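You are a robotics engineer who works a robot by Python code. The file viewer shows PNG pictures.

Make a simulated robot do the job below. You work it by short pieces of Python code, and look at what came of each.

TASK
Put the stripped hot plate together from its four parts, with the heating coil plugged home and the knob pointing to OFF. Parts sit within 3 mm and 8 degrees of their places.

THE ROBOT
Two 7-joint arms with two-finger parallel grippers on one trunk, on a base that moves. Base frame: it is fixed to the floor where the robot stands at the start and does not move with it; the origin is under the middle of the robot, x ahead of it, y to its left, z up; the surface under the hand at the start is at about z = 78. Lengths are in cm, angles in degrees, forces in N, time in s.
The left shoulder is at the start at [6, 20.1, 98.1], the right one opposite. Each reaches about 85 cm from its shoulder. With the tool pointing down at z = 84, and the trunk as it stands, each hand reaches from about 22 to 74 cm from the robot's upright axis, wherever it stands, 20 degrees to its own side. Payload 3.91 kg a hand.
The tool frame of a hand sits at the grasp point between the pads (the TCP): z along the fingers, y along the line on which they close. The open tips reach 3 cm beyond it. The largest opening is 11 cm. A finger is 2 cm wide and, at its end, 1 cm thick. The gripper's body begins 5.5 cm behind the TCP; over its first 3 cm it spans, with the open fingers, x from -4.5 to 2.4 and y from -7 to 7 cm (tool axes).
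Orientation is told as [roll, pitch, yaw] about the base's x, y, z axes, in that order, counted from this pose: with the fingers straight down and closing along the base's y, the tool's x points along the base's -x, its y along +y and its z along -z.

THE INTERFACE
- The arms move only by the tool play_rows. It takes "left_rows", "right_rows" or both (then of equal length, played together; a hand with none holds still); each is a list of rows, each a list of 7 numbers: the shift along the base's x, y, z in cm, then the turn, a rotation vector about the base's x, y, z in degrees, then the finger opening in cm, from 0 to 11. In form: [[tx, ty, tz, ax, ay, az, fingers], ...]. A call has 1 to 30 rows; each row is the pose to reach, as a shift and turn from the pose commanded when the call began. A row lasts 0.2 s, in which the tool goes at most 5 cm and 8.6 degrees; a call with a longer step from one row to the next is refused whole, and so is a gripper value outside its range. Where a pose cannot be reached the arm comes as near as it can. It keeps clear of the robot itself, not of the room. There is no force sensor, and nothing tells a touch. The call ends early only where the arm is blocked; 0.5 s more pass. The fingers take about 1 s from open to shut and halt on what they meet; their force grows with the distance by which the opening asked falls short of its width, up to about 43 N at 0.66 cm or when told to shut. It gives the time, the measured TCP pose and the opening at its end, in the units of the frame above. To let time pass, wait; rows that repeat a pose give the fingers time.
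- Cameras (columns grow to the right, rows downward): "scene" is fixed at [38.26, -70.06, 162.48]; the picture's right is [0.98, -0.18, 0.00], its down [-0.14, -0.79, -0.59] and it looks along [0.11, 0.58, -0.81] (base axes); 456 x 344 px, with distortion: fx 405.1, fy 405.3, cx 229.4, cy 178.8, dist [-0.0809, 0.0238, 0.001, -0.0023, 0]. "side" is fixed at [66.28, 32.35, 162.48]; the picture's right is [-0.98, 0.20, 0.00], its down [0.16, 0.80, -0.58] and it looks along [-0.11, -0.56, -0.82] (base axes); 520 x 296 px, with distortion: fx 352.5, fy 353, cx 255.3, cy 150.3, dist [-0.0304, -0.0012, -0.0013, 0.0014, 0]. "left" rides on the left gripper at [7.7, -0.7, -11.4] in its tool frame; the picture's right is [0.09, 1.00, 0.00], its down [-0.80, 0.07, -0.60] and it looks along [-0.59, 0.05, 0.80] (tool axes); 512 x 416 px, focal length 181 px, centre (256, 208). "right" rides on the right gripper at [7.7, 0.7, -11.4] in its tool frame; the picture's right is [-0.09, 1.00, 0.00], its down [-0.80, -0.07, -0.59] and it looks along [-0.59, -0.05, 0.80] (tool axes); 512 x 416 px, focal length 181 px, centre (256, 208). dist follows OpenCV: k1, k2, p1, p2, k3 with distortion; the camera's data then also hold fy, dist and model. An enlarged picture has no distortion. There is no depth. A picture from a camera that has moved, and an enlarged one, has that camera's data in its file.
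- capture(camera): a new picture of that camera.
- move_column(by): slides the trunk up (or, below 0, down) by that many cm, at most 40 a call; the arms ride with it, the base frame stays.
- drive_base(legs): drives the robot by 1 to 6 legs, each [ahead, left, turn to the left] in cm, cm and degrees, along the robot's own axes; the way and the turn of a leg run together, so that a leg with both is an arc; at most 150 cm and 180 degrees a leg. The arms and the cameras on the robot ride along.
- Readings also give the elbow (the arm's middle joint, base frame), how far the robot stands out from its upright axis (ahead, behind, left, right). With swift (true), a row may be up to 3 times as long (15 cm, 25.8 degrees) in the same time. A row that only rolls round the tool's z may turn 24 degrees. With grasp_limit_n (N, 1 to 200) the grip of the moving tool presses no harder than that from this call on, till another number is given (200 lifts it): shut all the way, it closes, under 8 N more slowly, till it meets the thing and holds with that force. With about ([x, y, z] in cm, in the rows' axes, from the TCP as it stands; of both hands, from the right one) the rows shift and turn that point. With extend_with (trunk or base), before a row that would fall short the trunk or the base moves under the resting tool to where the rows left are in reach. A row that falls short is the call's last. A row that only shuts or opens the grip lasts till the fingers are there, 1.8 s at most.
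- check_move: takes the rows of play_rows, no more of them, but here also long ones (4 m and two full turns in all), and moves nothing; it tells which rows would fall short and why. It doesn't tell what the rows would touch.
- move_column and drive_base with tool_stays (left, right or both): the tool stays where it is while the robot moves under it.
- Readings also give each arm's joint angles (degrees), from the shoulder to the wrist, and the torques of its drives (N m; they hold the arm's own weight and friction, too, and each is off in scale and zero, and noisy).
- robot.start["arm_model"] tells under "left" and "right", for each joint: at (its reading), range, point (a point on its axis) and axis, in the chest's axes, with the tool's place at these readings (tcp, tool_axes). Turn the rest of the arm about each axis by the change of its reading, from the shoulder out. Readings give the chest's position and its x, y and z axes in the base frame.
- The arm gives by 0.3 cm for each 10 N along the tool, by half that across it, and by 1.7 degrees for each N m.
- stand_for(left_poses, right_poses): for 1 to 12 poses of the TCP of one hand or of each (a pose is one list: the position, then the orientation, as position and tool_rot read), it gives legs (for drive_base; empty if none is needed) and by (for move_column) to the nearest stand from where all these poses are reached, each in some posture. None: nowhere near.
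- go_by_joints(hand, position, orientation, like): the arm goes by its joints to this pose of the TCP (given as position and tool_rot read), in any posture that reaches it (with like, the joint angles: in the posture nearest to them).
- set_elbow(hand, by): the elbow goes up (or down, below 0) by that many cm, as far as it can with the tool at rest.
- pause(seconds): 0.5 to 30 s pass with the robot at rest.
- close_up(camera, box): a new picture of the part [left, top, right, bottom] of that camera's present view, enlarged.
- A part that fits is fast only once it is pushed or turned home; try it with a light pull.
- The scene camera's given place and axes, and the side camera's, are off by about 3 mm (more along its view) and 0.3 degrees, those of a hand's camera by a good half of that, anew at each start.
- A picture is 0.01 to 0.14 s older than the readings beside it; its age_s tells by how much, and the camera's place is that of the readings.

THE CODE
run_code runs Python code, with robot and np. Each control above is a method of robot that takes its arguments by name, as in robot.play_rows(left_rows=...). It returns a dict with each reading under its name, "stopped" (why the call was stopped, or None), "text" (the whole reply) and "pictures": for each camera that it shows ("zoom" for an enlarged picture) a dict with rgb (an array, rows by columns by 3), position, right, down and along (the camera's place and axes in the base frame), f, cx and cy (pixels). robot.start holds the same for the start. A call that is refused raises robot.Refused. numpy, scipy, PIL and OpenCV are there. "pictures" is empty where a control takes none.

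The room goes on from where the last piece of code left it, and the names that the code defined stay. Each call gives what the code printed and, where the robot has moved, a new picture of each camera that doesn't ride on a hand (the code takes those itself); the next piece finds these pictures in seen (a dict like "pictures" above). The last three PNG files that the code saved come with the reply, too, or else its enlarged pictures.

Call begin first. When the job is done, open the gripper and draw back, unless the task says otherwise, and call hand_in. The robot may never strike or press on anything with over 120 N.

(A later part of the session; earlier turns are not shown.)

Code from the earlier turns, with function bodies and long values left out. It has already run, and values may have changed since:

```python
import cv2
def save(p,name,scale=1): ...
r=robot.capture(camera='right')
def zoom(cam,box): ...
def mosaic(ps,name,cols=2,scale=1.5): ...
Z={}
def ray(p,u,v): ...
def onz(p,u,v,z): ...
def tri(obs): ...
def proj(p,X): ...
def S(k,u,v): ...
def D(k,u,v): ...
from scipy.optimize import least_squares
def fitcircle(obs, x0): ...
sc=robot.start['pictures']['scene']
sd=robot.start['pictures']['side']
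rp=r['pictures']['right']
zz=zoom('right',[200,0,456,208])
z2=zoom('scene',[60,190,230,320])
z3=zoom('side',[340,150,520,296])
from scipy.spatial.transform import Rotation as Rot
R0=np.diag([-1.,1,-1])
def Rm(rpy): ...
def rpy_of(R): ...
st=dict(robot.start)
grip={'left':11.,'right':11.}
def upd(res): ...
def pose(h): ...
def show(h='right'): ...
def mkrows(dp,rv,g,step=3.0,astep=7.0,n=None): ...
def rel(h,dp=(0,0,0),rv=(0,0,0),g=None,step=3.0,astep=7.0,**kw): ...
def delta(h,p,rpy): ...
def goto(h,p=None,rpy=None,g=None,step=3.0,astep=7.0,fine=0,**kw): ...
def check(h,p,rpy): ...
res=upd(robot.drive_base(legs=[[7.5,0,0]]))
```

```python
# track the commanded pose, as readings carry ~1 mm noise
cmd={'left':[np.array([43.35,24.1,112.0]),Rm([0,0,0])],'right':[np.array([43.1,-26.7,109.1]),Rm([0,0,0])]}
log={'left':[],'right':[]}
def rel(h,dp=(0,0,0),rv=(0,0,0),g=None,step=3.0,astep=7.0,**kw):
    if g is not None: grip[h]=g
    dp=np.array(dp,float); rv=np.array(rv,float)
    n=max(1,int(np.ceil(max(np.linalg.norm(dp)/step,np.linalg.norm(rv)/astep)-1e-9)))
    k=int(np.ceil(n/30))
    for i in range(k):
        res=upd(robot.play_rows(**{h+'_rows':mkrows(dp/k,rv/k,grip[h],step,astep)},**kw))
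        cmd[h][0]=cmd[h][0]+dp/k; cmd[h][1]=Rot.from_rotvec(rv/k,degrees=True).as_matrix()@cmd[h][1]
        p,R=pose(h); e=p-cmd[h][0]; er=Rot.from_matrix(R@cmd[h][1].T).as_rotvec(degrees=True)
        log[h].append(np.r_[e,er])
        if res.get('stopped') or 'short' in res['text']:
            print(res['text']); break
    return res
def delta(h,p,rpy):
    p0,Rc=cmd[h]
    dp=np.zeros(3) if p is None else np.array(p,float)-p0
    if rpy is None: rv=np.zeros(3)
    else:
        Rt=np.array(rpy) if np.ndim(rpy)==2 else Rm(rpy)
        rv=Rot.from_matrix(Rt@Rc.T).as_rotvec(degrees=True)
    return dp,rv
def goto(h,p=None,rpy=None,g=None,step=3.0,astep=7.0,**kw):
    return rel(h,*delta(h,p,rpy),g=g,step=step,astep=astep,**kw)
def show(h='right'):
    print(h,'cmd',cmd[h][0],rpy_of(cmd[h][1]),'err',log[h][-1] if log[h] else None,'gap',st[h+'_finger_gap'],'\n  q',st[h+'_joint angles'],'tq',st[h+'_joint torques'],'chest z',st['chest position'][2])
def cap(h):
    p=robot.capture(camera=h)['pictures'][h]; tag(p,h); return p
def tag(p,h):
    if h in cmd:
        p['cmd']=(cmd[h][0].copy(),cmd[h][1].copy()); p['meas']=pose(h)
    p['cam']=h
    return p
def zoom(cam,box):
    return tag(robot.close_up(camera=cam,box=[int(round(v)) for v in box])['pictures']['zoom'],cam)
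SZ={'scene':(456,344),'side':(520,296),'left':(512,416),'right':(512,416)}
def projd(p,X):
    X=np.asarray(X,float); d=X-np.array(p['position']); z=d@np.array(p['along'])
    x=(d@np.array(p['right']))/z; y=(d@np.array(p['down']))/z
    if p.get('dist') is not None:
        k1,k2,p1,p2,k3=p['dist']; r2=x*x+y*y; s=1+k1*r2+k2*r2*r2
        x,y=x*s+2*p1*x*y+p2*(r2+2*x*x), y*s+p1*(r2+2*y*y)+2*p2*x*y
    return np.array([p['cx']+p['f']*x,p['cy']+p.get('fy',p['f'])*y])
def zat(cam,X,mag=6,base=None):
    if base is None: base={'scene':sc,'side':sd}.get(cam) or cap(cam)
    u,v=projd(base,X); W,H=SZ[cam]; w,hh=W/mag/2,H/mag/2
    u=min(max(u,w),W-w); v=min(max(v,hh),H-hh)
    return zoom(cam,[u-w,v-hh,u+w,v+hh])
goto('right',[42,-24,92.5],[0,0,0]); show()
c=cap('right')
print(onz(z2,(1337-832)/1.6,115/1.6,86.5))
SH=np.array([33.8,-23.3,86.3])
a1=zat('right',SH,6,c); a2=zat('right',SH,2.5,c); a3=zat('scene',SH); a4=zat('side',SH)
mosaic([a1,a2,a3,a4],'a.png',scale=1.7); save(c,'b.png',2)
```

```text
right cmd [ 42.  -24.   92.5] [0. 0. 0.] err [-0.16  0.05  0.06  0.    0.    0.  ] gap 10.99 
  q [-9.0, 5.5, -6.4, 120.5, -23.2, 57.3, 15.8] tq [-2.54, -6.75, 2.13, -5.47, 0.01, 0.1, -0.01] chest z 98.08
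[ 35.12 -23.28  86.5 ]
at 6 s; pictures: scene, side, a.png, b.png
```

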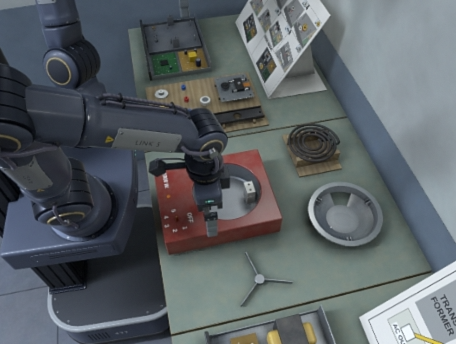

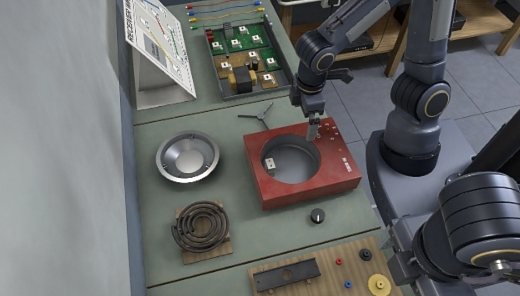

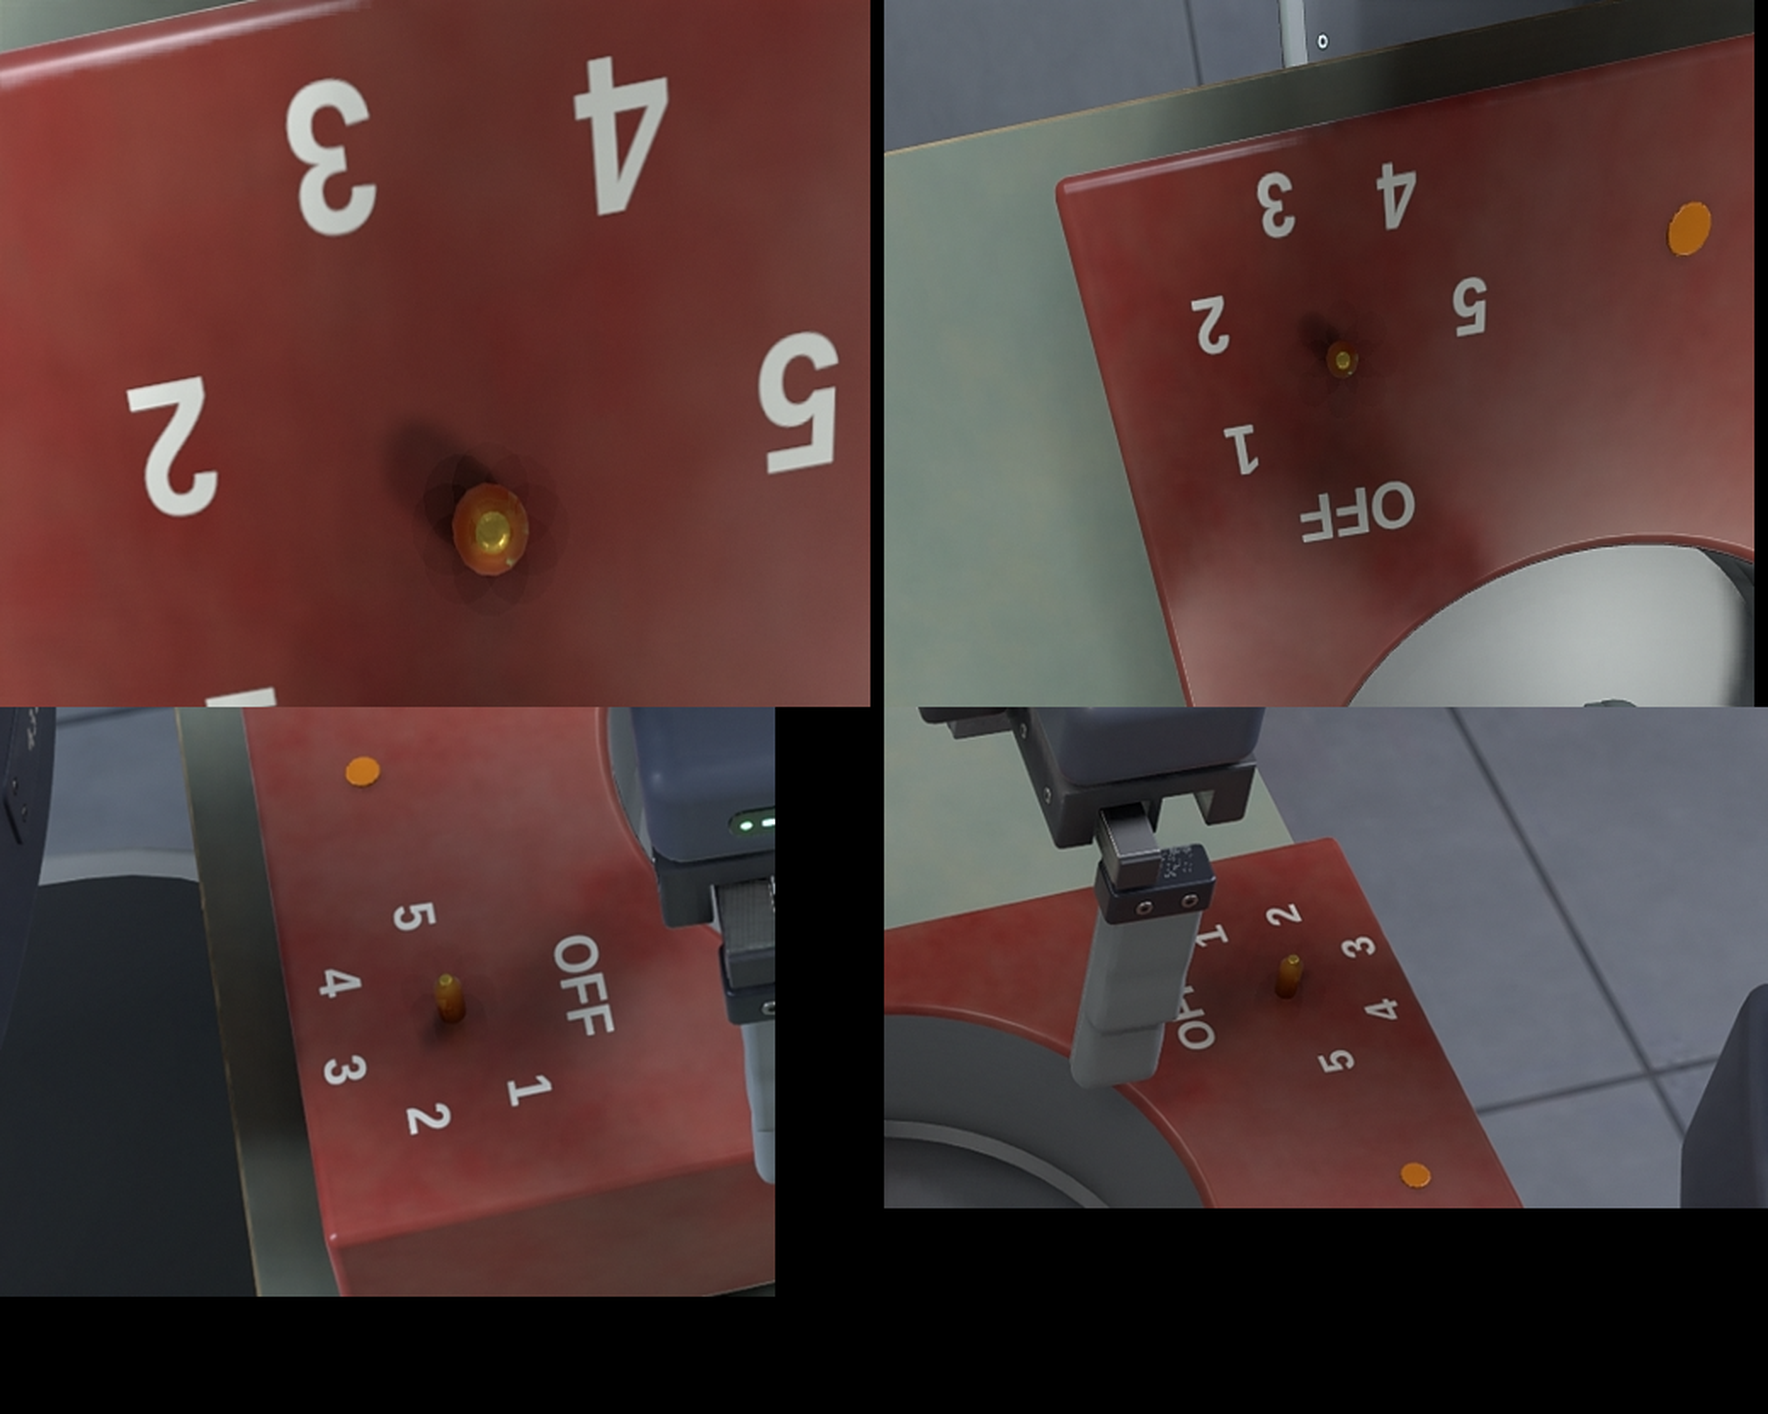

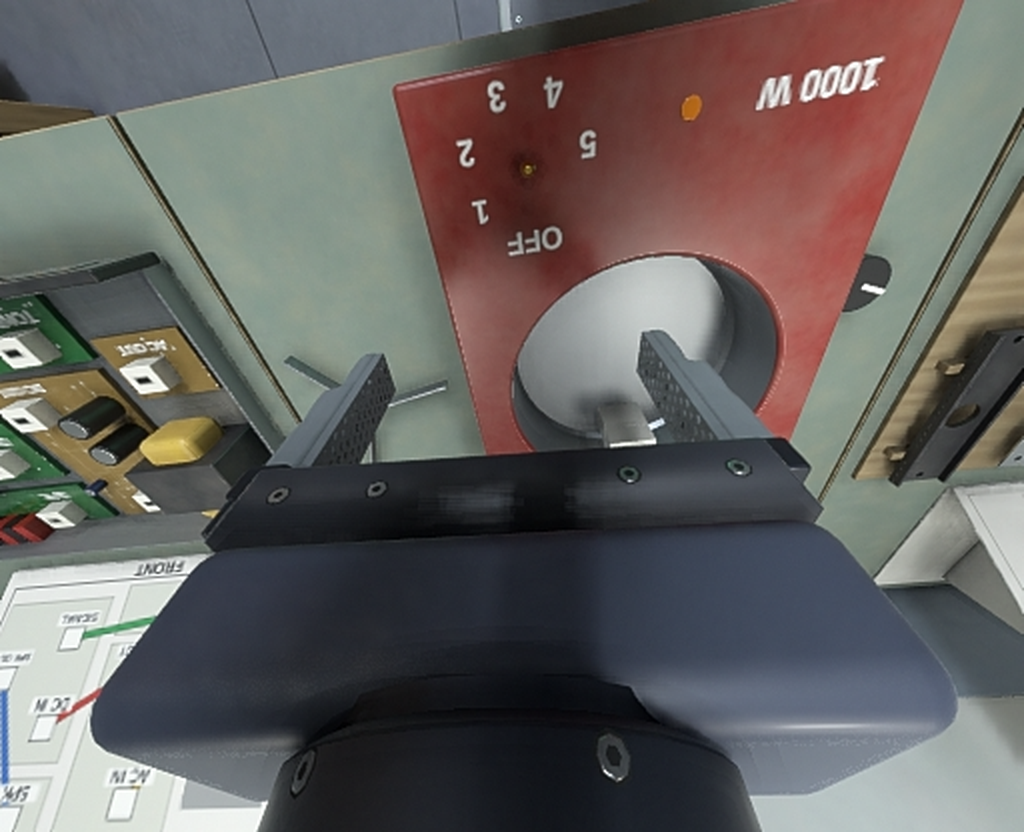

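```python
def rect(p,cx,cy,z,half,res=0.02,halfy=None):
    # top view: picture right = +x, up = +y
    halfy=halfy or half
    nx=int(2*half/res)+1; ny=int(2*halfy/res)+1
    xs=cx-half+res*np.arange(nx); ys=cy+halfy-res*np.arange(ny)
    X,Y=np.meshgrid(xs,ys); P=np.stack([X,Y,np.full_like(X,z)],-1)
    uv=proj(p,P).astype(np.float32)
    return cv2.remap(p['rgb'],uv[...,0],uv[...,1],cv2.INTER_CUBIC),xs,ys
print('shaft tip',tri([(a1,492/1.7,533/1.7),(a3,446/1.7,980/1.7-416),(a4,1294/1.7-520,959/1.7-416)]))
print('lamp',tri([(a2,1690/1.7-520,228/1.7),(a3,362/1.7,771/1.7-416),(a4,1415/1.7-520,1175/1.7-416)]))
views=[a1,a2]
def viewset(h,targets,mag=3):
    c=cap(h); out=[]
    for X in targets:
        u,v=proj(c,X)
        if 0<u<512 and 0<v<260: out.append(zat(h,X,mag,c))
    return out
T=[[35,-21,85],[52.6,-16.6,84.4]]
for p,o in [([45,-19,99],[0,0,0]),([45,-16,96],[0,0,60]),([43,-14,94],[0,0,100]),([46,-22,102],[0,0,30]),([45,-24,96],[0,0,-50]),([44,-25,94],[0,0,-90])]:
    goto('right',p,o); show(); views+=viewset('right',T)
mosaic(views[2:],'a.png',cols=4,scale=0.9)
```

```text
shaft tip (array([ 34.92, -23.07,  86.66]), [0.121, 0.174, 0.154])
lamp (array([ 33.54, -16.51,  85.4 ]), [0.055, 0.164, 0.139])
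right cmd [ 45. -19.  99.] [0. 0. 0.] err [-0.06  0.04 -0.1   0.    0.    0.  ] gap 10.99 
  q [-15.7, 7.7, -0.9, 108.5, -20.4, 70.4, 22.9] tq [-2.02, -7.46, 1.74, -5.58, -0.03, -0.04, -0.06] chest z 98.08
right cmd [ 45. -16.  96.] [ 0.  0. 60.] err [ 0.   -0.07 -0.07  0.1   0.17  0.1 ] gap 10.99 
  q [-12.9, 12.0, 5.6, 111.4, -22.1, 65.1, -30.7] tq [-2.77, -8.44, 2.05, -5.38, 0.1, -0.07, -0.07] chest z 98.08
right cmd [ 43. -14.  94.] [  0.   0. 100.] err [-0.02 -0.06  0.   -0.23  0.16  0.1 ] gap 10.99 
  q [-11.3, 12.7, 11.2, 116.5, -24.1, 61.4, -64.1] tq [-2.93, -7.71, 2.1, -5.4, 0.06, 0.09, -0.02] chest z 98.08
right cmd [ 46. -22. 102.] [ 0.  0. 30.] err [-0.15 -0.11  0.06  0.12  0.19 -0.3 ] gap 10.99 
  q [-9.5, 5.8, 2.1, 102.7, -20.3, 76.7, -12.5] tq [-2.73, -7.61, 2.24, -5.91, -0.08, -0.07, -0.03] chest z 98.08
right cmd [ 45. -24.  96.] [  0.   0. -50.] err [-0.06 -0.02 -0.04  0.17  0.27 -0.1 ] gap 10.99 
  q [-9.7, 7.0, -5.3, 111.6, -21.4, 64.8, 64.3] tq [-2.53, -6.92, 1.81, -6.03, 0.09, 0.1, -0.06] chest z 98.08
right cmd [ 44. -25.  94.] [  0.   0. -90.] err [-0.15 -0.18  0.09  0.1   0.2   0.  ] gap 10.99 
  q [-10.4, 6.5, -9.2, 115.2, -21.8, 60.8, 102.5] tq [-2.71, -7.26, 1.83, -5.23, -0.08, -0.14, -0.05] chest z 98.08
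at 19 s; pictures: scene, side, a.png
```

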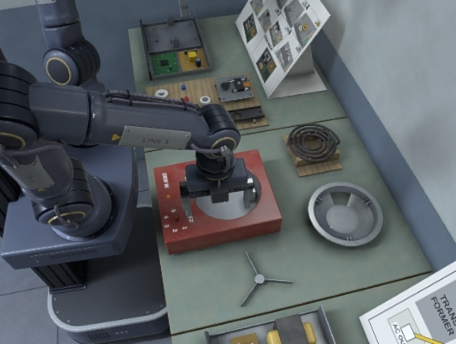

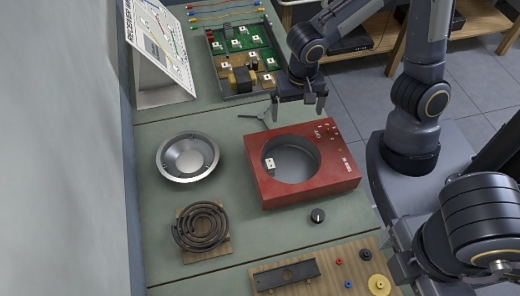

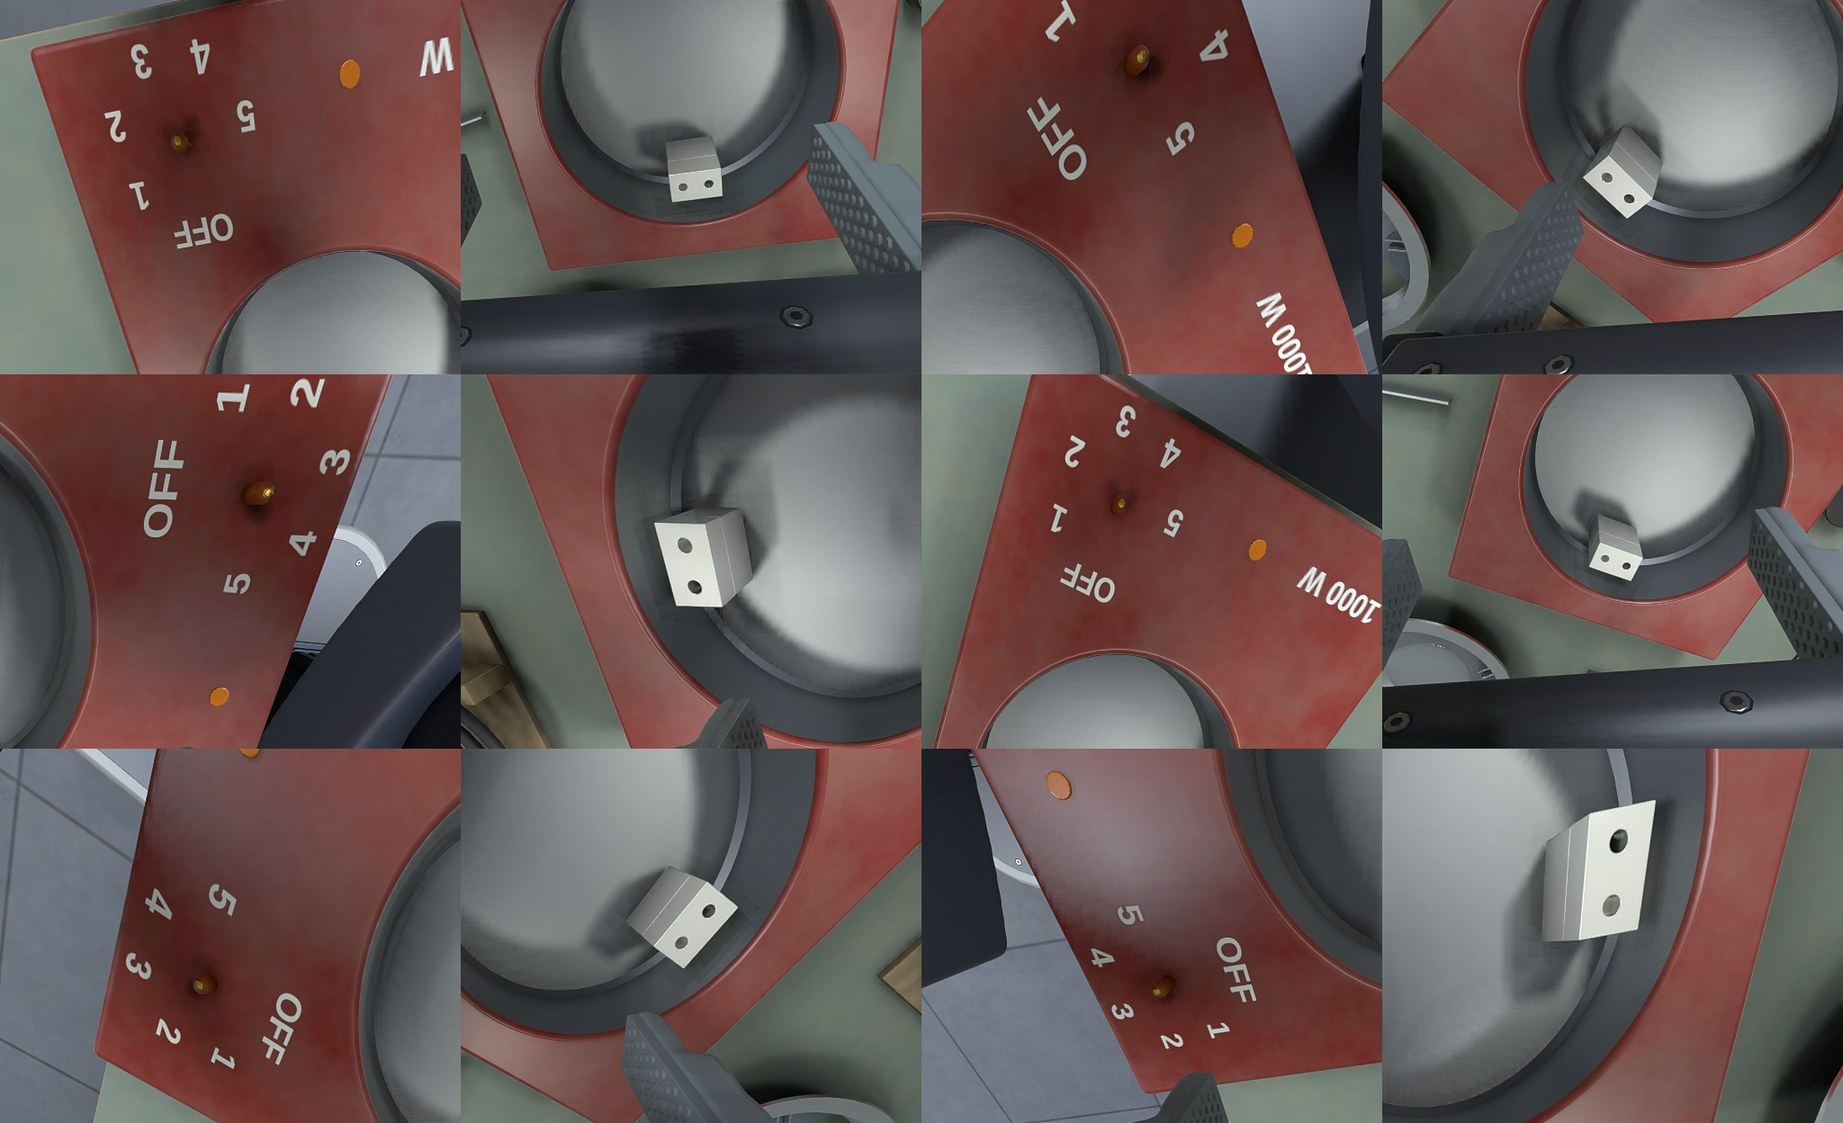

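```python
V={}
goto('right',[50,-37,92],[0,0,0]); show(); V['sp1']=viewset('right',[[47,-37,79]],2.5)[0]
goto('right',[47,-33,92],[0,0,90]); show(); V['sp2']=viewset('right',[[47,-37,79]],2.5)[0]
goto('right',[72,-26,93],[0,0,0]); show(); V['bw1']=viewset('right',[[74,-25.7,80]],2.8)[0]
fx=[zat('scene',[35,-21,85]),zat('side',[35,-21,85]),zat('scene',[52.6,-16.6,84.4]),zat('side',[52.6,-16.6,84.4]),zat('side',[43.5,-1.5,80]),zat('scene',[43.5,-1.5,80])]
goto('right',[72,-24,92],[0,0,80]); show(); V['bw2']=viewset('right',[[74,-25.7,80]],2.3)[0]
goto('right',[72,-27,92],[0,0,-70]); show(); V['bw3']=viewset('right',[[74,-25.7,80]],2.3)[0]
mosaic([V[k] for k in V],'a.png',cols=3,scale=1.2)
mosaic(fx,'b.png',cols=3,scale=1)
```

```text
right cmd [ 50. -37.  92.] [ 0.  0. -0.] err [-0.12 -0.02  0.03  0.1   0.3   0.2 ] gap 10.99 
  q [11.4, 16.7, -6.5, 98.0, -19.7, 61.0, -8.6] tq [-3.64, -11.98, 2.2, -5.05, -0.08, 0.05, 0.0] chest z 98.08
right cmd [ 47. -33.  92.] [ 0.  0. 90.] err [-0.12  0.07  0.09 -0.1   0.1   0.3 ] gap 10.99 
  q [17.1, 11.5, 6.0, 107.3, -24.5, 59.5, -89.3] tq [-2.6, -10.09, 2.18, -5.44, -0.08, -0.11, 0.0] chest z 98.08
right cmd [ 72. -26.  93.] [ 0.  0. -0.] err [-0.06 -0.05 -0.02 -0.1   0.4  -0.1 ] gap 10.99 
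  q [-2.2, 54.1, -6.7, 41.8, -14.7, 84.0, 0.0] tq [-6.95, -19.98, 0.94, -6.35, -0.08, -0.04, -0.11] chest z 98.1
right cmd [ 72. -24.  92.] [ 0.  0. 80.] err [-0.15  0.08  0.16  0.05  0.3  -0.  ] gap 10.99 
  q [0.7, 54.6, 5.8, 43.9, -24.9, 83.5, -74.0] tq [-7.0, -19.8, 1.65, -5.76, -0.09, 0.05, 0.02] chest z 98.1
right cmd [ 72. -27.  92.] [  0.   0. -70.] err [-0.12  0.08  0.02 -0.19 -0.07 -0.  ] gap 10.99 
  q [-5.6, 54.8, -19.4, 43.3, -4.3, 81.3, 65.0] tq [-7.17, -18.99, -0.15, -6.43, -0.06, -0.02, 0.01] chest z 98.1
at 36 s; pictures: scene, side, a.png, b.png
```

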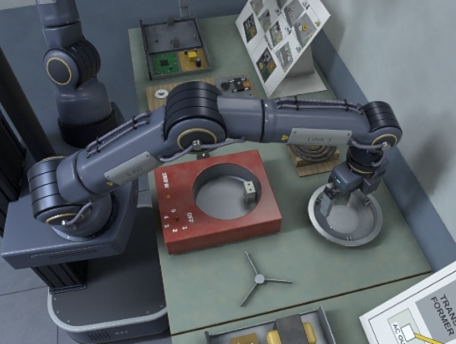

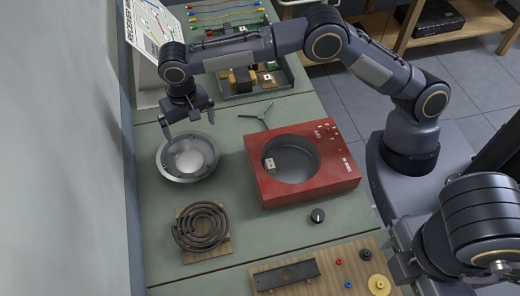

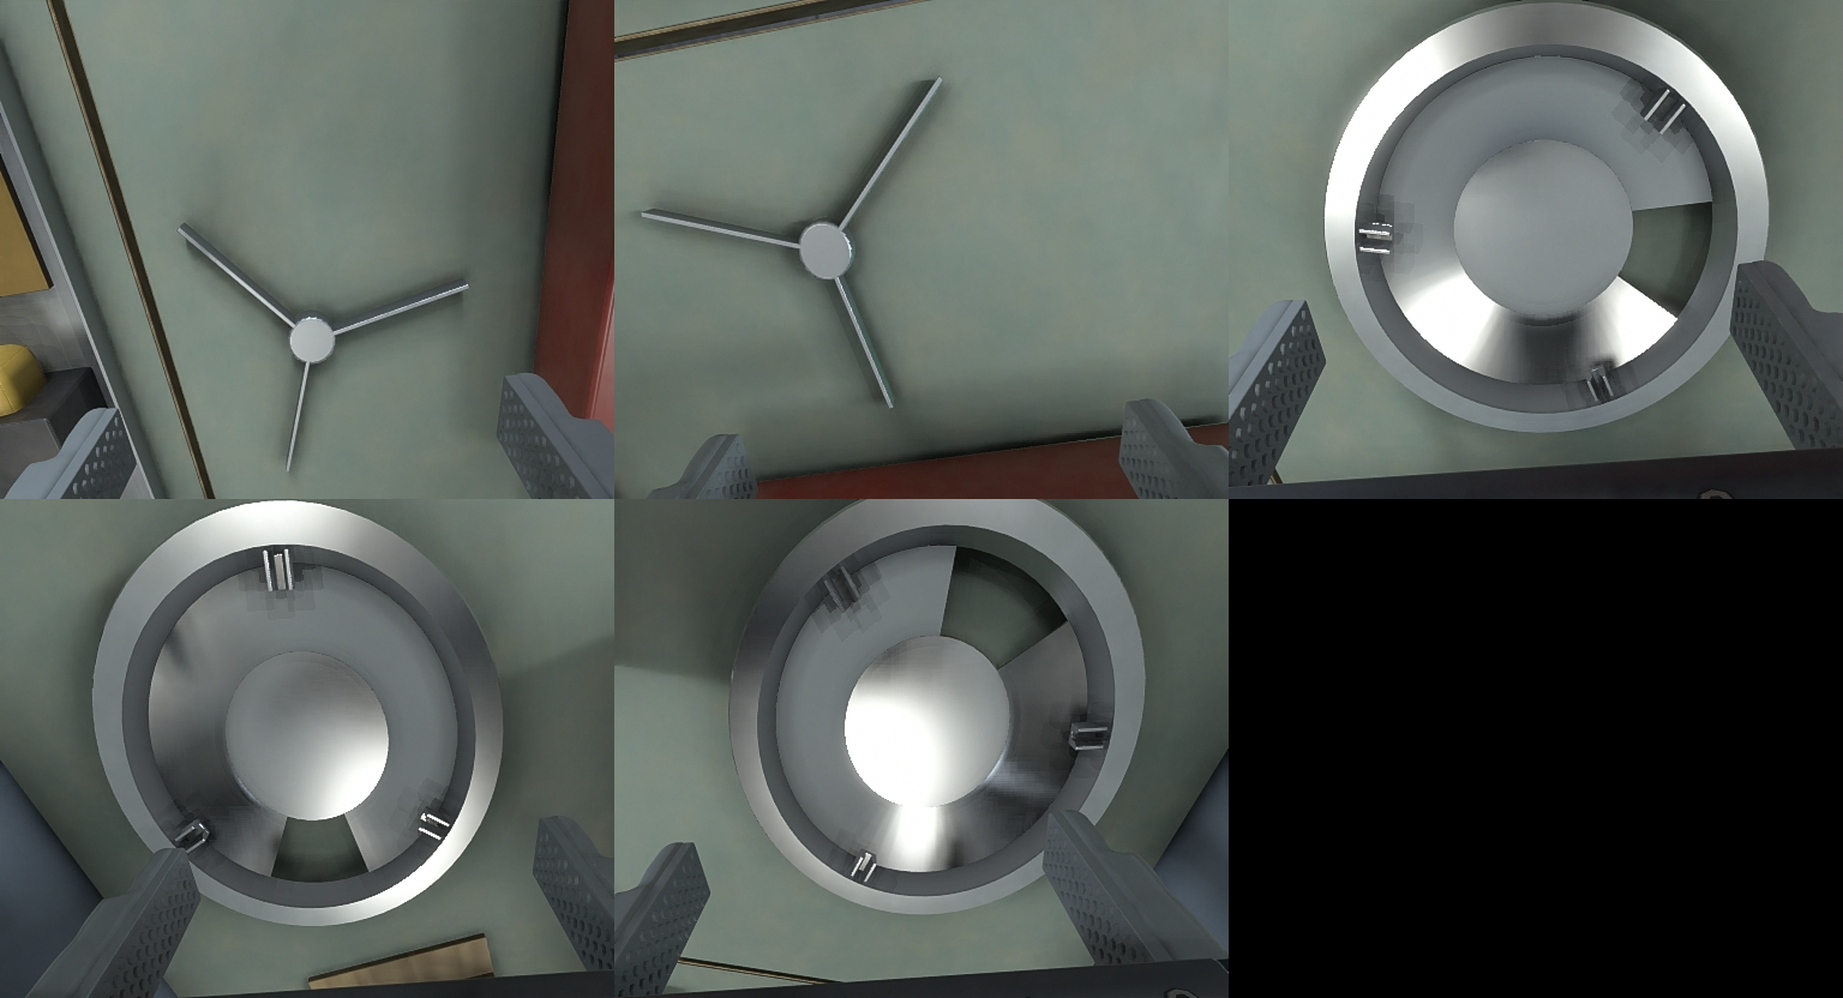

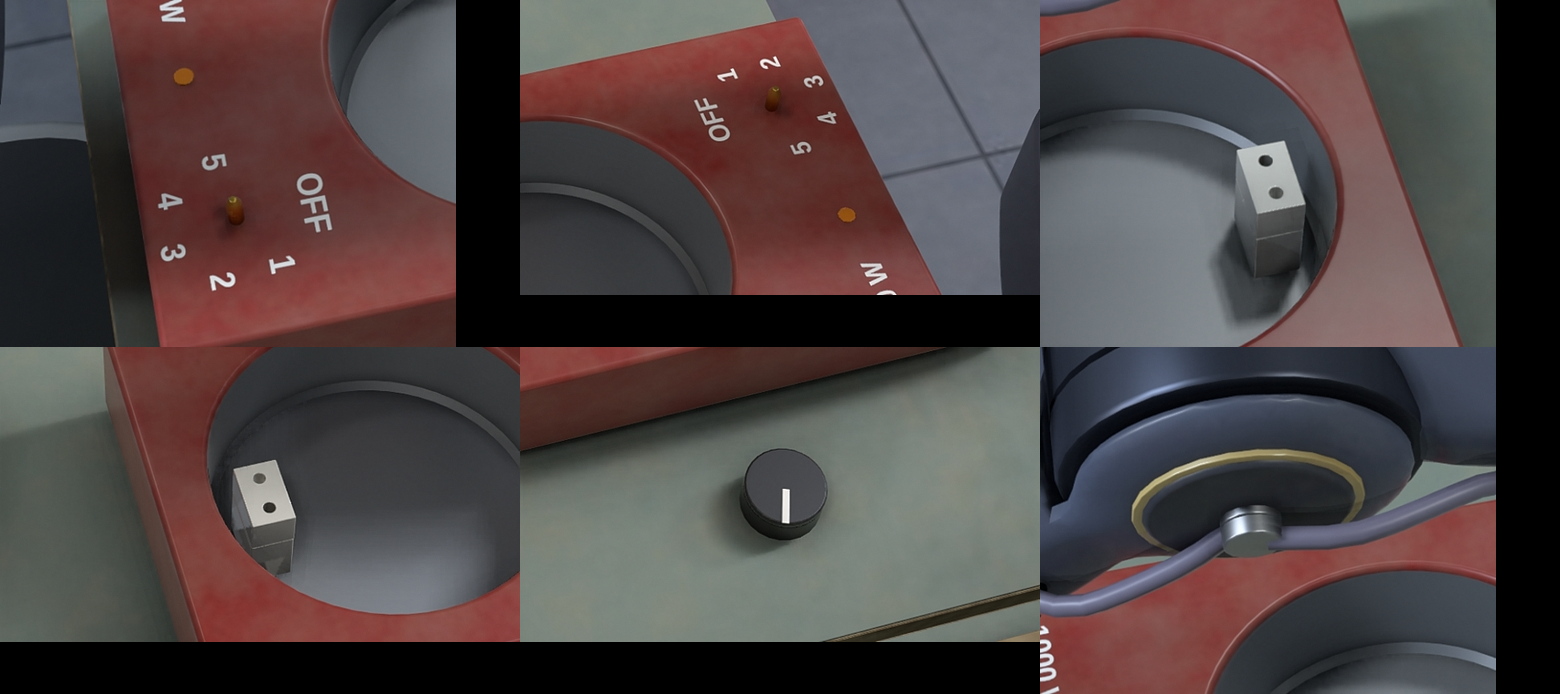

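```python
from scipy import ndimage as ndi
im,xs,ys=rect(a2,35,-21,85.3,6); 
g=im.min(2).astype(float); lab,n=ndi.label(g>130)
for i in range(1,n+1):
    m=lab==i
    if m.sum()>200: 
        r_,c_=ndi.center_of_mass(m); print(i,m.sum()*0.0004,np.interp(c_,np.arange(len(xs)),xs).round(2),np.interp(r_,np.arange(len(ys)),ys).round(2))
save(im,'a.png')
```

```text
1 10.1796 40.11 -17.68
5 0.2624 34.34 -20.41
10 0.108 32.7 -21.78
11 0.1232 37.91 -21.83
37 0.2144 30.45 -23.41
38 0.096 38.17 -23.64
43 0.24760000000000001 32.54 -24.02
44 0.2068 36.32 -25.13
46 0.262 34.18 -25.45
at 36 s; pictures: a.png
```

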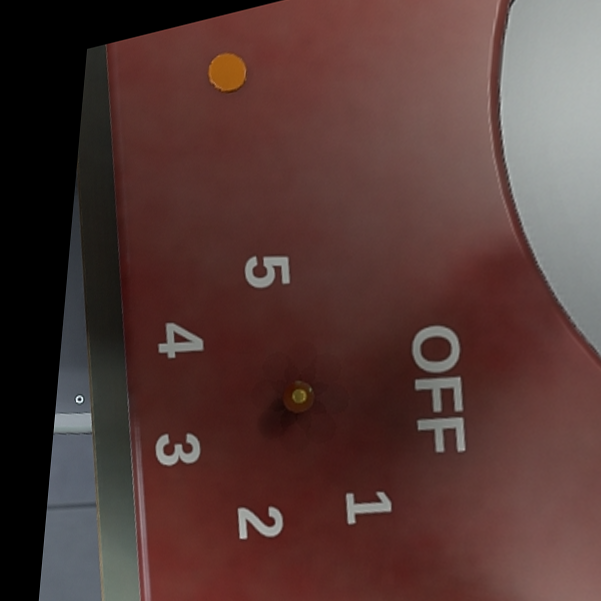

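```python
L0={'5':[34.34,-20.41,85.3],'4':[32.6,-21.8,85.3],'3':[32.54,-24.0,85.3],'2':[34.18,-25.45,85.3],'1':[36.32,-25.13,85.3],'lamp':[33.54,-16.45,85.35],'hp':[52.53,-15.83,84.42],'hm':[52.61,-17.45,84.43]}
def detect(p,name,X,dbg=None):
    half=0.95 if name[0]!='h' else 0.7
    cs=proj(p,np.array(X)+np.array([[.55,.55,0],[-.55,.55,0],[.55,-.55,0],[-.55,-.55,0]]))
    H,W=p['rgb'].shape[:2]
    if cs.min()<1 or cs[:,0].max()>W-2 or cs[:,1].max()>H-2: return None
    im,xs,ys=rect(p,X[0],X[1],X[2],half,0.01); f=im.astype(float)
    if name=='lamp': g=f[...,1]-f[...,2]
    elif name[0]=='h': g=-f.mean(2)
    else: g=f[...,1]
    g=ndi.gaussian_filter(g,1.5)
    if name[0]=='h':
        bg=np.percentile(g,30); t=bg+35
    else:
        bg=np.median(g); t=(bg+np.percentile(g,98))/2
        if np.percentile(g,98)-bg<20: return None
    m=g>t
    if name!='lamp' and name[0]!='h': pass
    lab,n=ndi.label(m); best=None
    for i in range(1,n+1):
        mm=lab==i
        if name[0]=='h': mm=ndi.binary_fill_holes(mm)
        a=mm.sum()*1e-4
        if a<0.12 or a>0.7 or mm[0].any() or mm[-1].any() or mm[:,0].any() or mm[:,-1].any(): continue
        r_,c_=ndi.center_of_mass(mm); P=np.array([xs[0]+c_*0.01,ys[0]-r_*0.01,X[2]])
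        d=np.linalg.norm(P-X)
        if best is None or d<best[0]: best=(d,P,a)
    if best is None: return None
    return proj(p,best[1]),best[2]
for k in Z: Z[k]['cam']='scene' if k[0]=='s' else 'side'
obs=[]
for p in views+fx[:4]+[Z['s_body'],Z['d_body']]:
    s=''
    for nme,X in L0.items():
        d=detect(p,nme,np.array(X))
        if d is not None: obs.append((p,nme,d[0],0.4)); s+=f' {nme}:{d[1]:.2f}'
    print(p['cam'],s)
def M(p,u,v,i,cols,scale,W=512,H=416): return np.array([(u+.5)/scale-.5-W*(i%cols),(v+.5)/scale-.5-H*(i//cols)])
vk=list(V)
for k,d in {'sp1':{'hub':(312,340),'A':(180,229),'B':(467,286),'C':(288,470)},'sp2':{'hub':(826,250),'A':(939,80),'C':(643,214),'B':(891,405)},
            'bw1':{'W1':(1632,211),'W2':(1618,277),'W3':(1712,202),'W4':(1678,319)},'bw2':{'W1':(345,814),'W2':(287,816)},'bw3':{'W1':(940,635),'W2':(997,669),'W3':(956,546),'W4':(1067,620)}}.items():
    for nme,(u,v) in d.items(): obs.append((V[k],nme,M(V[k],u,v,vk.index(k),3,1.2),1.0))
for k,d in {'s_spider':{'hub':(1121,896),'B':(998,658),'C':(1410,922),'A':(959,1130)},'s_bowl':{'W1':(291,250),'W2':(390,254),'W3':(252,150),'W4':(427,154)}}.items():
    for nme,(u,v) in d.items(): q=S(k,u,v); obs.append((q[0],nme,np.array(q[1:]),1.0))
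for nme,(u,v) in {'W1':(496,386),'W2':(402,384)}.items(): q=D('d_bowl',u,v); obs.append((q[0],nme,np.array(q[1:]),1.0))
# camera corrections
def camT(p):
    R=np.array([p['right'],p['down'],p['along']],float).T
    U,_,Vt=np.linalg.svd(R); return np.array(p['position'],float),U@Vt
def handeye(ps):
    ts=[];Rs=[]
    for p in ps:
        o,R=camT(p); pm,Rm_=p['meas']; ts.append(Rm_.T@(o-pm)); Rs.append(Rm_.T@R)
    return np.mean(ts,0),Rot.from_matrix(Rs).mean().as_matrix(),np.std(ts,0)
HE={'right':handeye(views)}; print(HE['right'])
```

```text
right  4:0.30 3:0.29 2:0.29
right  5:0.33 4:0.31 3:0.30 2:0.31 1:0.26 lamp:0.44
right  5:0.33 4:0.32 3:0.31 2:0.31 1:0.26 lamp:0.44
right  hp:0.26 hm:0.25
right  5:0.33 4:0.32 lamp:0.44
right  hp:0.26 hm:0.26
right  5:0.33 4:0.30 3:0.30 lamp:0.43
right  hp:0.27 hm:0.26
right  5:0.34 4:0.32 3:0.31 2:0.31 1:0.27 lamp:0.44
right  hp:0.27 hm:0.26
right  5:0.33 4:0.32 3:0.30 2:0.31 1:0.26
right  hp:0.26 hm:0.25
right  5:0.32 4:0.31 3:0.30 2:0.31 1:0.26 lamp:0.46
right  hp:0.26
scene  5:0.33 4:0.32 3:0.31 2:0.31 1:0.27 lamp:0.46
side  5:0.33 4:0.32 3:0.30 2:0.31 1:0.27 lamp:0.46
scene  hp:0.28 hm:0.27
side  hp:0.28 hm:0.26
scene  hp:0.27 hm:0.27
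side  hp:0.27 hm:0.27
(array([  7.74,   0.6 , -11.35]), array([[-0.09, -0.8 , -0.59],
       [ 1.  , -0.07, -0.05],
       [ 0.  , -0.59,  0.8 ]]), array([0.08, 0.11, 0.06]))
at 36 s; pictures: none, as the robot has not moved
```

```python
def rv2(v): return Rot.from_rotvec(v,degrees=True).as_matrix()
def lg(R): return Rot.from_matrix(R).as_rotvec(degrees=True)
HEn={'right':(np.array([7.7,0.68,-11.4]),HE['right'][1])}
def pkey(p): return (p['cam'],)+tuple(np.round(p['cmd'][0],3))+tuple(np.round(p['cmd'][1].ravel(),3))
def bundle(obs,hands=('right',),verbose=True):
    names=sorted({o[1] for o in obs}); keys={}
    for p,*_ in obs:
        if p['cam'] in hands: keys.setdefault(pkey(p),p)
    kl=list(keys)
    X0=np.array([tri([(p,*uv) for p,n,uv,s in obs if n==nm])[0] for nm in names])
    nh=len(hands)
    def unpack(x):
        i=0; he=x[:6*nh].reshape(nh,6); i=6*nh
        off=x[i:i+6*nh].reshape(nh,6); i+=6*nh
        fc={'scene':x[i:i+6],'side':x[i+6:i+12]}; i+=12
        ps=x[i:i+6*len(kl)].reshape(-1,6); i+=6*len(kl)
        return he,off,fc,ps,X0+x[i:].reshape(-1,3)
    def res(x):
        he,off,fc,ps,X=unpack(x); r=[]; cams={}
        for j,k in enumerate(kl):
            p=keys[k]; hi=hands.index(p['cam']); t,R=HEn[p['cam']]
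            P=p['cmd'][0]+ps[j,:3]; Q=rv2(ps[j,3:])@p['cmd'][1]
            cams[k]=(P+Q@(t+he[hi,:3]),Q@rv2(he[hi,3:])@R)
            r+=list((ps[j,:3]-off[hi,:3])/0.05)+list((ps[j,3:]-off[hi,3:])/0.12)
            r+=list((P-p['meas'][0])/0.08)+list(lg(Q@p['meas'][1].T)/0.15)
            o,Rc=camT(p); r+=list((P+Q@t-o)/0.1)+list(lg(Q@R@Rc.T)/0.2)
        for c,b in (('scene',sc),('side',sd)):
            o,R=camT(b); cams[c]=(o+fc[c][:3],rv2(fc[c][3:])@R); r+=list(fc[c][:3]/0.3)+list(fc[c][3:]/0.3)
        r+=list((he[:,:3]/0.17).ravel())+list((he[:,3:]/0.2).ravel())+list((off/0.3).ravel())
        for p,n,uv,s in obs:
            o,R=cams[pkey(p) if p['cam'] in hands else p['cam']]
            d=R.T@(X[names.index(n)]-o)
            r+=[(p['cx']+p['f']*d[0]/d[2]-uv[0])/s,(p['cy']+p['f']*d[1]/d[2]-uv[1])/s]
        return np.array(r)
    sol=least_squares(res,np.zeros(12*nh+12+6*len(kl)+X0.size),loss='soft_l1',f_scale=2)
    he,off,fc,ps,X=unpack(sol.x)
    if verbose:
        print('he',he,'off',off,fc); print(ps); rr=sol.fun[-2*len(obs):]; print('rms',rr.std(),np.abs(rr).max())
        for n,x in zip(names,X): print(n,x)
    return dict(he=dict(zip(hands,he)),off=dict(zip(hands,off)),fc=fc,ps=dict(zip(kl,ps)),X=dict(zip(names,X)))
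import time; t0=time.time()
B=bundle(obs); print(time.time()-t0)
```

```text
he [[-0.11  0.06  0.03  0.15  0.13  0.15]] off [[-0.1  -0.06 -0.    0.03  0.18  0.01]] {'scene': array([ 0.34,  0.13, -0.04,  0.04,  0.12,  0.21]), 'side': array([ 0.1 ,  0.41,  0.13,  0.12, -0.19,  0.01])}
[[-0.08 -0.05 -0.03  0.03  0.05 -0.01]
 [-0.09 -0.04 -0.06  0.03  0.13  0.04]
 [-0.07 -0.05 -0.02  0.12  0.16  0.13]
 [-0.07 -0.13 -0.   -0.12  0.19  0.1 ]
 [-0.13 -0.12  0.05  0.06  0.18 -0.21]
 [-0.11 -0.05 -0.06  0.08  0.23 -0.07]
 [-0.14 -0.12  0.04  0.1   0.23 -0.01]
 [-0.11 -0.05 -0.01  0.12  0.27  0.06]
 [-0.11 -0.03  0.04 -0.01  0.12  0.18]
 [-0.09 -0.07  0.   -0.02  0.29 -0.07]
 [-0.1   0.    0.02  0.02  0.26  0.02]
 [-0.09 -0.03 -0.   -0.03  0.02 -0.01]]
rms 0.35064413660046934 1.552647564787918
1 [ 36.43 -25.01  84.91]
2 [ 34.25 -25.33  84.92]
3 [ 32.58 -23.86  84.92]
4 [ 32.63 -21.62  84.93]
5 [ 34.42 -20.19  84.92]
A [ 45.84 -42.02  78.87]
B [ 49.11 -30.21  79.12]
C [ 57.73 -38.97  79.1 ]
W1 [ 73.48 -21.36  78.04]
W2 [ 76.52 -22.01  78.02]
W3 [ 72.93 -18.35  79.42]
W4 [ 78.23 -19.44  79.43]
hm [ 52.78 -17.04  84.08]
hp [ 52.69 -15.44  84.08]
hub [ 50.84 -37.09  79.15]
lamp [ 33.62 -16.15  84.96]
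24.205017566680908
at 36 s; pictures: none, as the robot has not moved
```

```python
off=B['off']['right']; cmd['right'][0]=cmd['right'][0]+off[:3]; cmd['right'][1]=rv2(off[3:])@cmd['right'][1]
HEc={'right':(HEn['right'][0]+B['he']['right'][:3],rv2(B['he']['right'][3:])@HEn['right'][1])}
FC={c:(camT(b)[0]+B['fc'][c][:3],rv2(B['fc'][c][3:])@camT(b)[1]) for c,b in (('scene',sc),('side',sd))}
def setcam(p,o,R):
    q=dict(p); q['position']=o; q['right'],q['down'],q['along']=R.T; return q
def fix(p):
    c=p['cam']
    if c in FC: return setcam(p,*FC[c])
    k=pkey(p)
    if k in B['ps']: P=p['cmd'][0]+B['ps'][k][:3]; Q=rv2(B['ps'][k][3:])@p['cmd'][1]
    else:
        o,Rc=camT(p); t,R=HEn[c]; Q0=p['cmd'][1]
        Q=rv2(0.25*lg(p['meas'][1]@Q0.T)+0.15*lg(Rc@R.T@Q0.T))@Q0
        P=0.62*p['cmd'][0]+0.23*p['meas'][0]+0.15*(o-Q@t)
    t,R=HEc[c]; q=setcam(p,P+Q@t,Q@R); q['tcp']=(P,Q); return q
def edgepts(p,c,r,w=0.3,angs=None,sign=0,chan=None,thr=6):
    if angs is None: angs=np.arange(0,360,4)
    f=p['rgb'].astype(np.float32); f=f.mean(2) if chan is None else chan(f)
    rs=np.arange(r-w,r+w,0.01); out=[]; H,W=f.shape
    for a in np.radians(angs):
        prof=0; ok=True
        for da in (-0.01,0,0.01):
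            P=np.stack([c[0]+rs*np.cos(a+da),c[1]+rs*np.sin(a+da),np.full_like(rs,c[2])],-1); uv=proj(p,P)
            if uv.min()<1 or uv[:,0].max()>W-2 or uv[:,1].max()>H-2: ok=False;break
            prof=prof+ndi.map_coordinates(f,[uv[:,1],uv[:,0]],order=1)/3
        if not ok: continue
        g=ndi.gaussian_filter1d(prof,3,order=1,mode='nearest'); gg=np.abs(g) if sign==0 else g*sign
        i=gg.argmax()
        if gg[i]*10>thr and 3<i<len(rs)-4:
            out.append((p,*proj(p,[c[0]+rs[i]*np.cos(a),c[1]+rs[i]*np.sin(a),c[2]])))
    return out
def fitc(ob,x0,fixz=False,fixr=False):
    O=np.array([ray(*o)[0] for o in ob]); Dd=np.array([ray(*o)[1] for o in ob])
    def res(x):
        z=x0[2] if fixz else x[2]; r=x0[3] if fixr else x[3]
        P=O+Dd*((z-O[:,2])/Dd[:,2])[:,None]; return np.hypot(P[:,0]-x[0],P[:,1]-x[1])-r
    s=least_squares(res,x0,loss='cauchy',f_scale=0.03); return s.x,np.median(np.abs(s.fun)),len(ob)
def circ(ps,x0,w=0.3,**kw):
    x=np.array(x0,float); fk={k:kw.pop(k) for k in ('fixz','fixr') if k in kw}
    for ww in (w,0.15):
        ob=sum([edgepts(p,x[:3],x[3],ww,**kw) for p in ps],[]); x,e,n=fitc(ob,x,**fk)
    return x,round(e,3),n
bw=[fix(V[k]) for k in ('bw1','bw2','bw3')]+[fix(Z['s_bowl']),fix(Z['d_bowl'])]
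print('bowl inner',circ(bw,[74.2,-25.35,81.1,7.6]))
print('bowl outer',circ(bw,[74.2,-25.35,81.1,8.8]))
print('bowl bottom',circ(bw,[74.2,-25.35,78.05,4.0]))
print('bowl knee',circ(bw,[74.2,-25.35,79.4,7.55],w=0.2))
wv=[fix(p) for p in views[3::2]+[Z['s_body'],Z['d_body']]]
print('well',circ(wv,[47.2,-16.55,84.8,7.85],chan=lambda f:(f[...,0]-f[...,1])*2,sign=1))
mosaic([rect(p,74.2,-25.35,80.9,9.5,0.03)[0] for p in bw],'a.png',cols=3,scale=1)
```

```text
bowl inner (array([ 74.24, -25.33,  81.15,   7.63]), np.float64(0.02), 441)
bowl outer (array([ 74.23, -25.32,  81.15,   8.8 ]), np.float64(0.024), 414)
bowl bottom (array([ 74.23, -25.33,  78.06,   3.98]), np.float64(0.021), 438)
bowl knee (array([ 74.13, -25.33,  79.21,   7.62]), np.float64(0.04), 104)
well (array([ 47.14, -16.56,  84.6 ,   7.93]), np.float64(0.01), 446)
at 36 s; pictures: a.png
```

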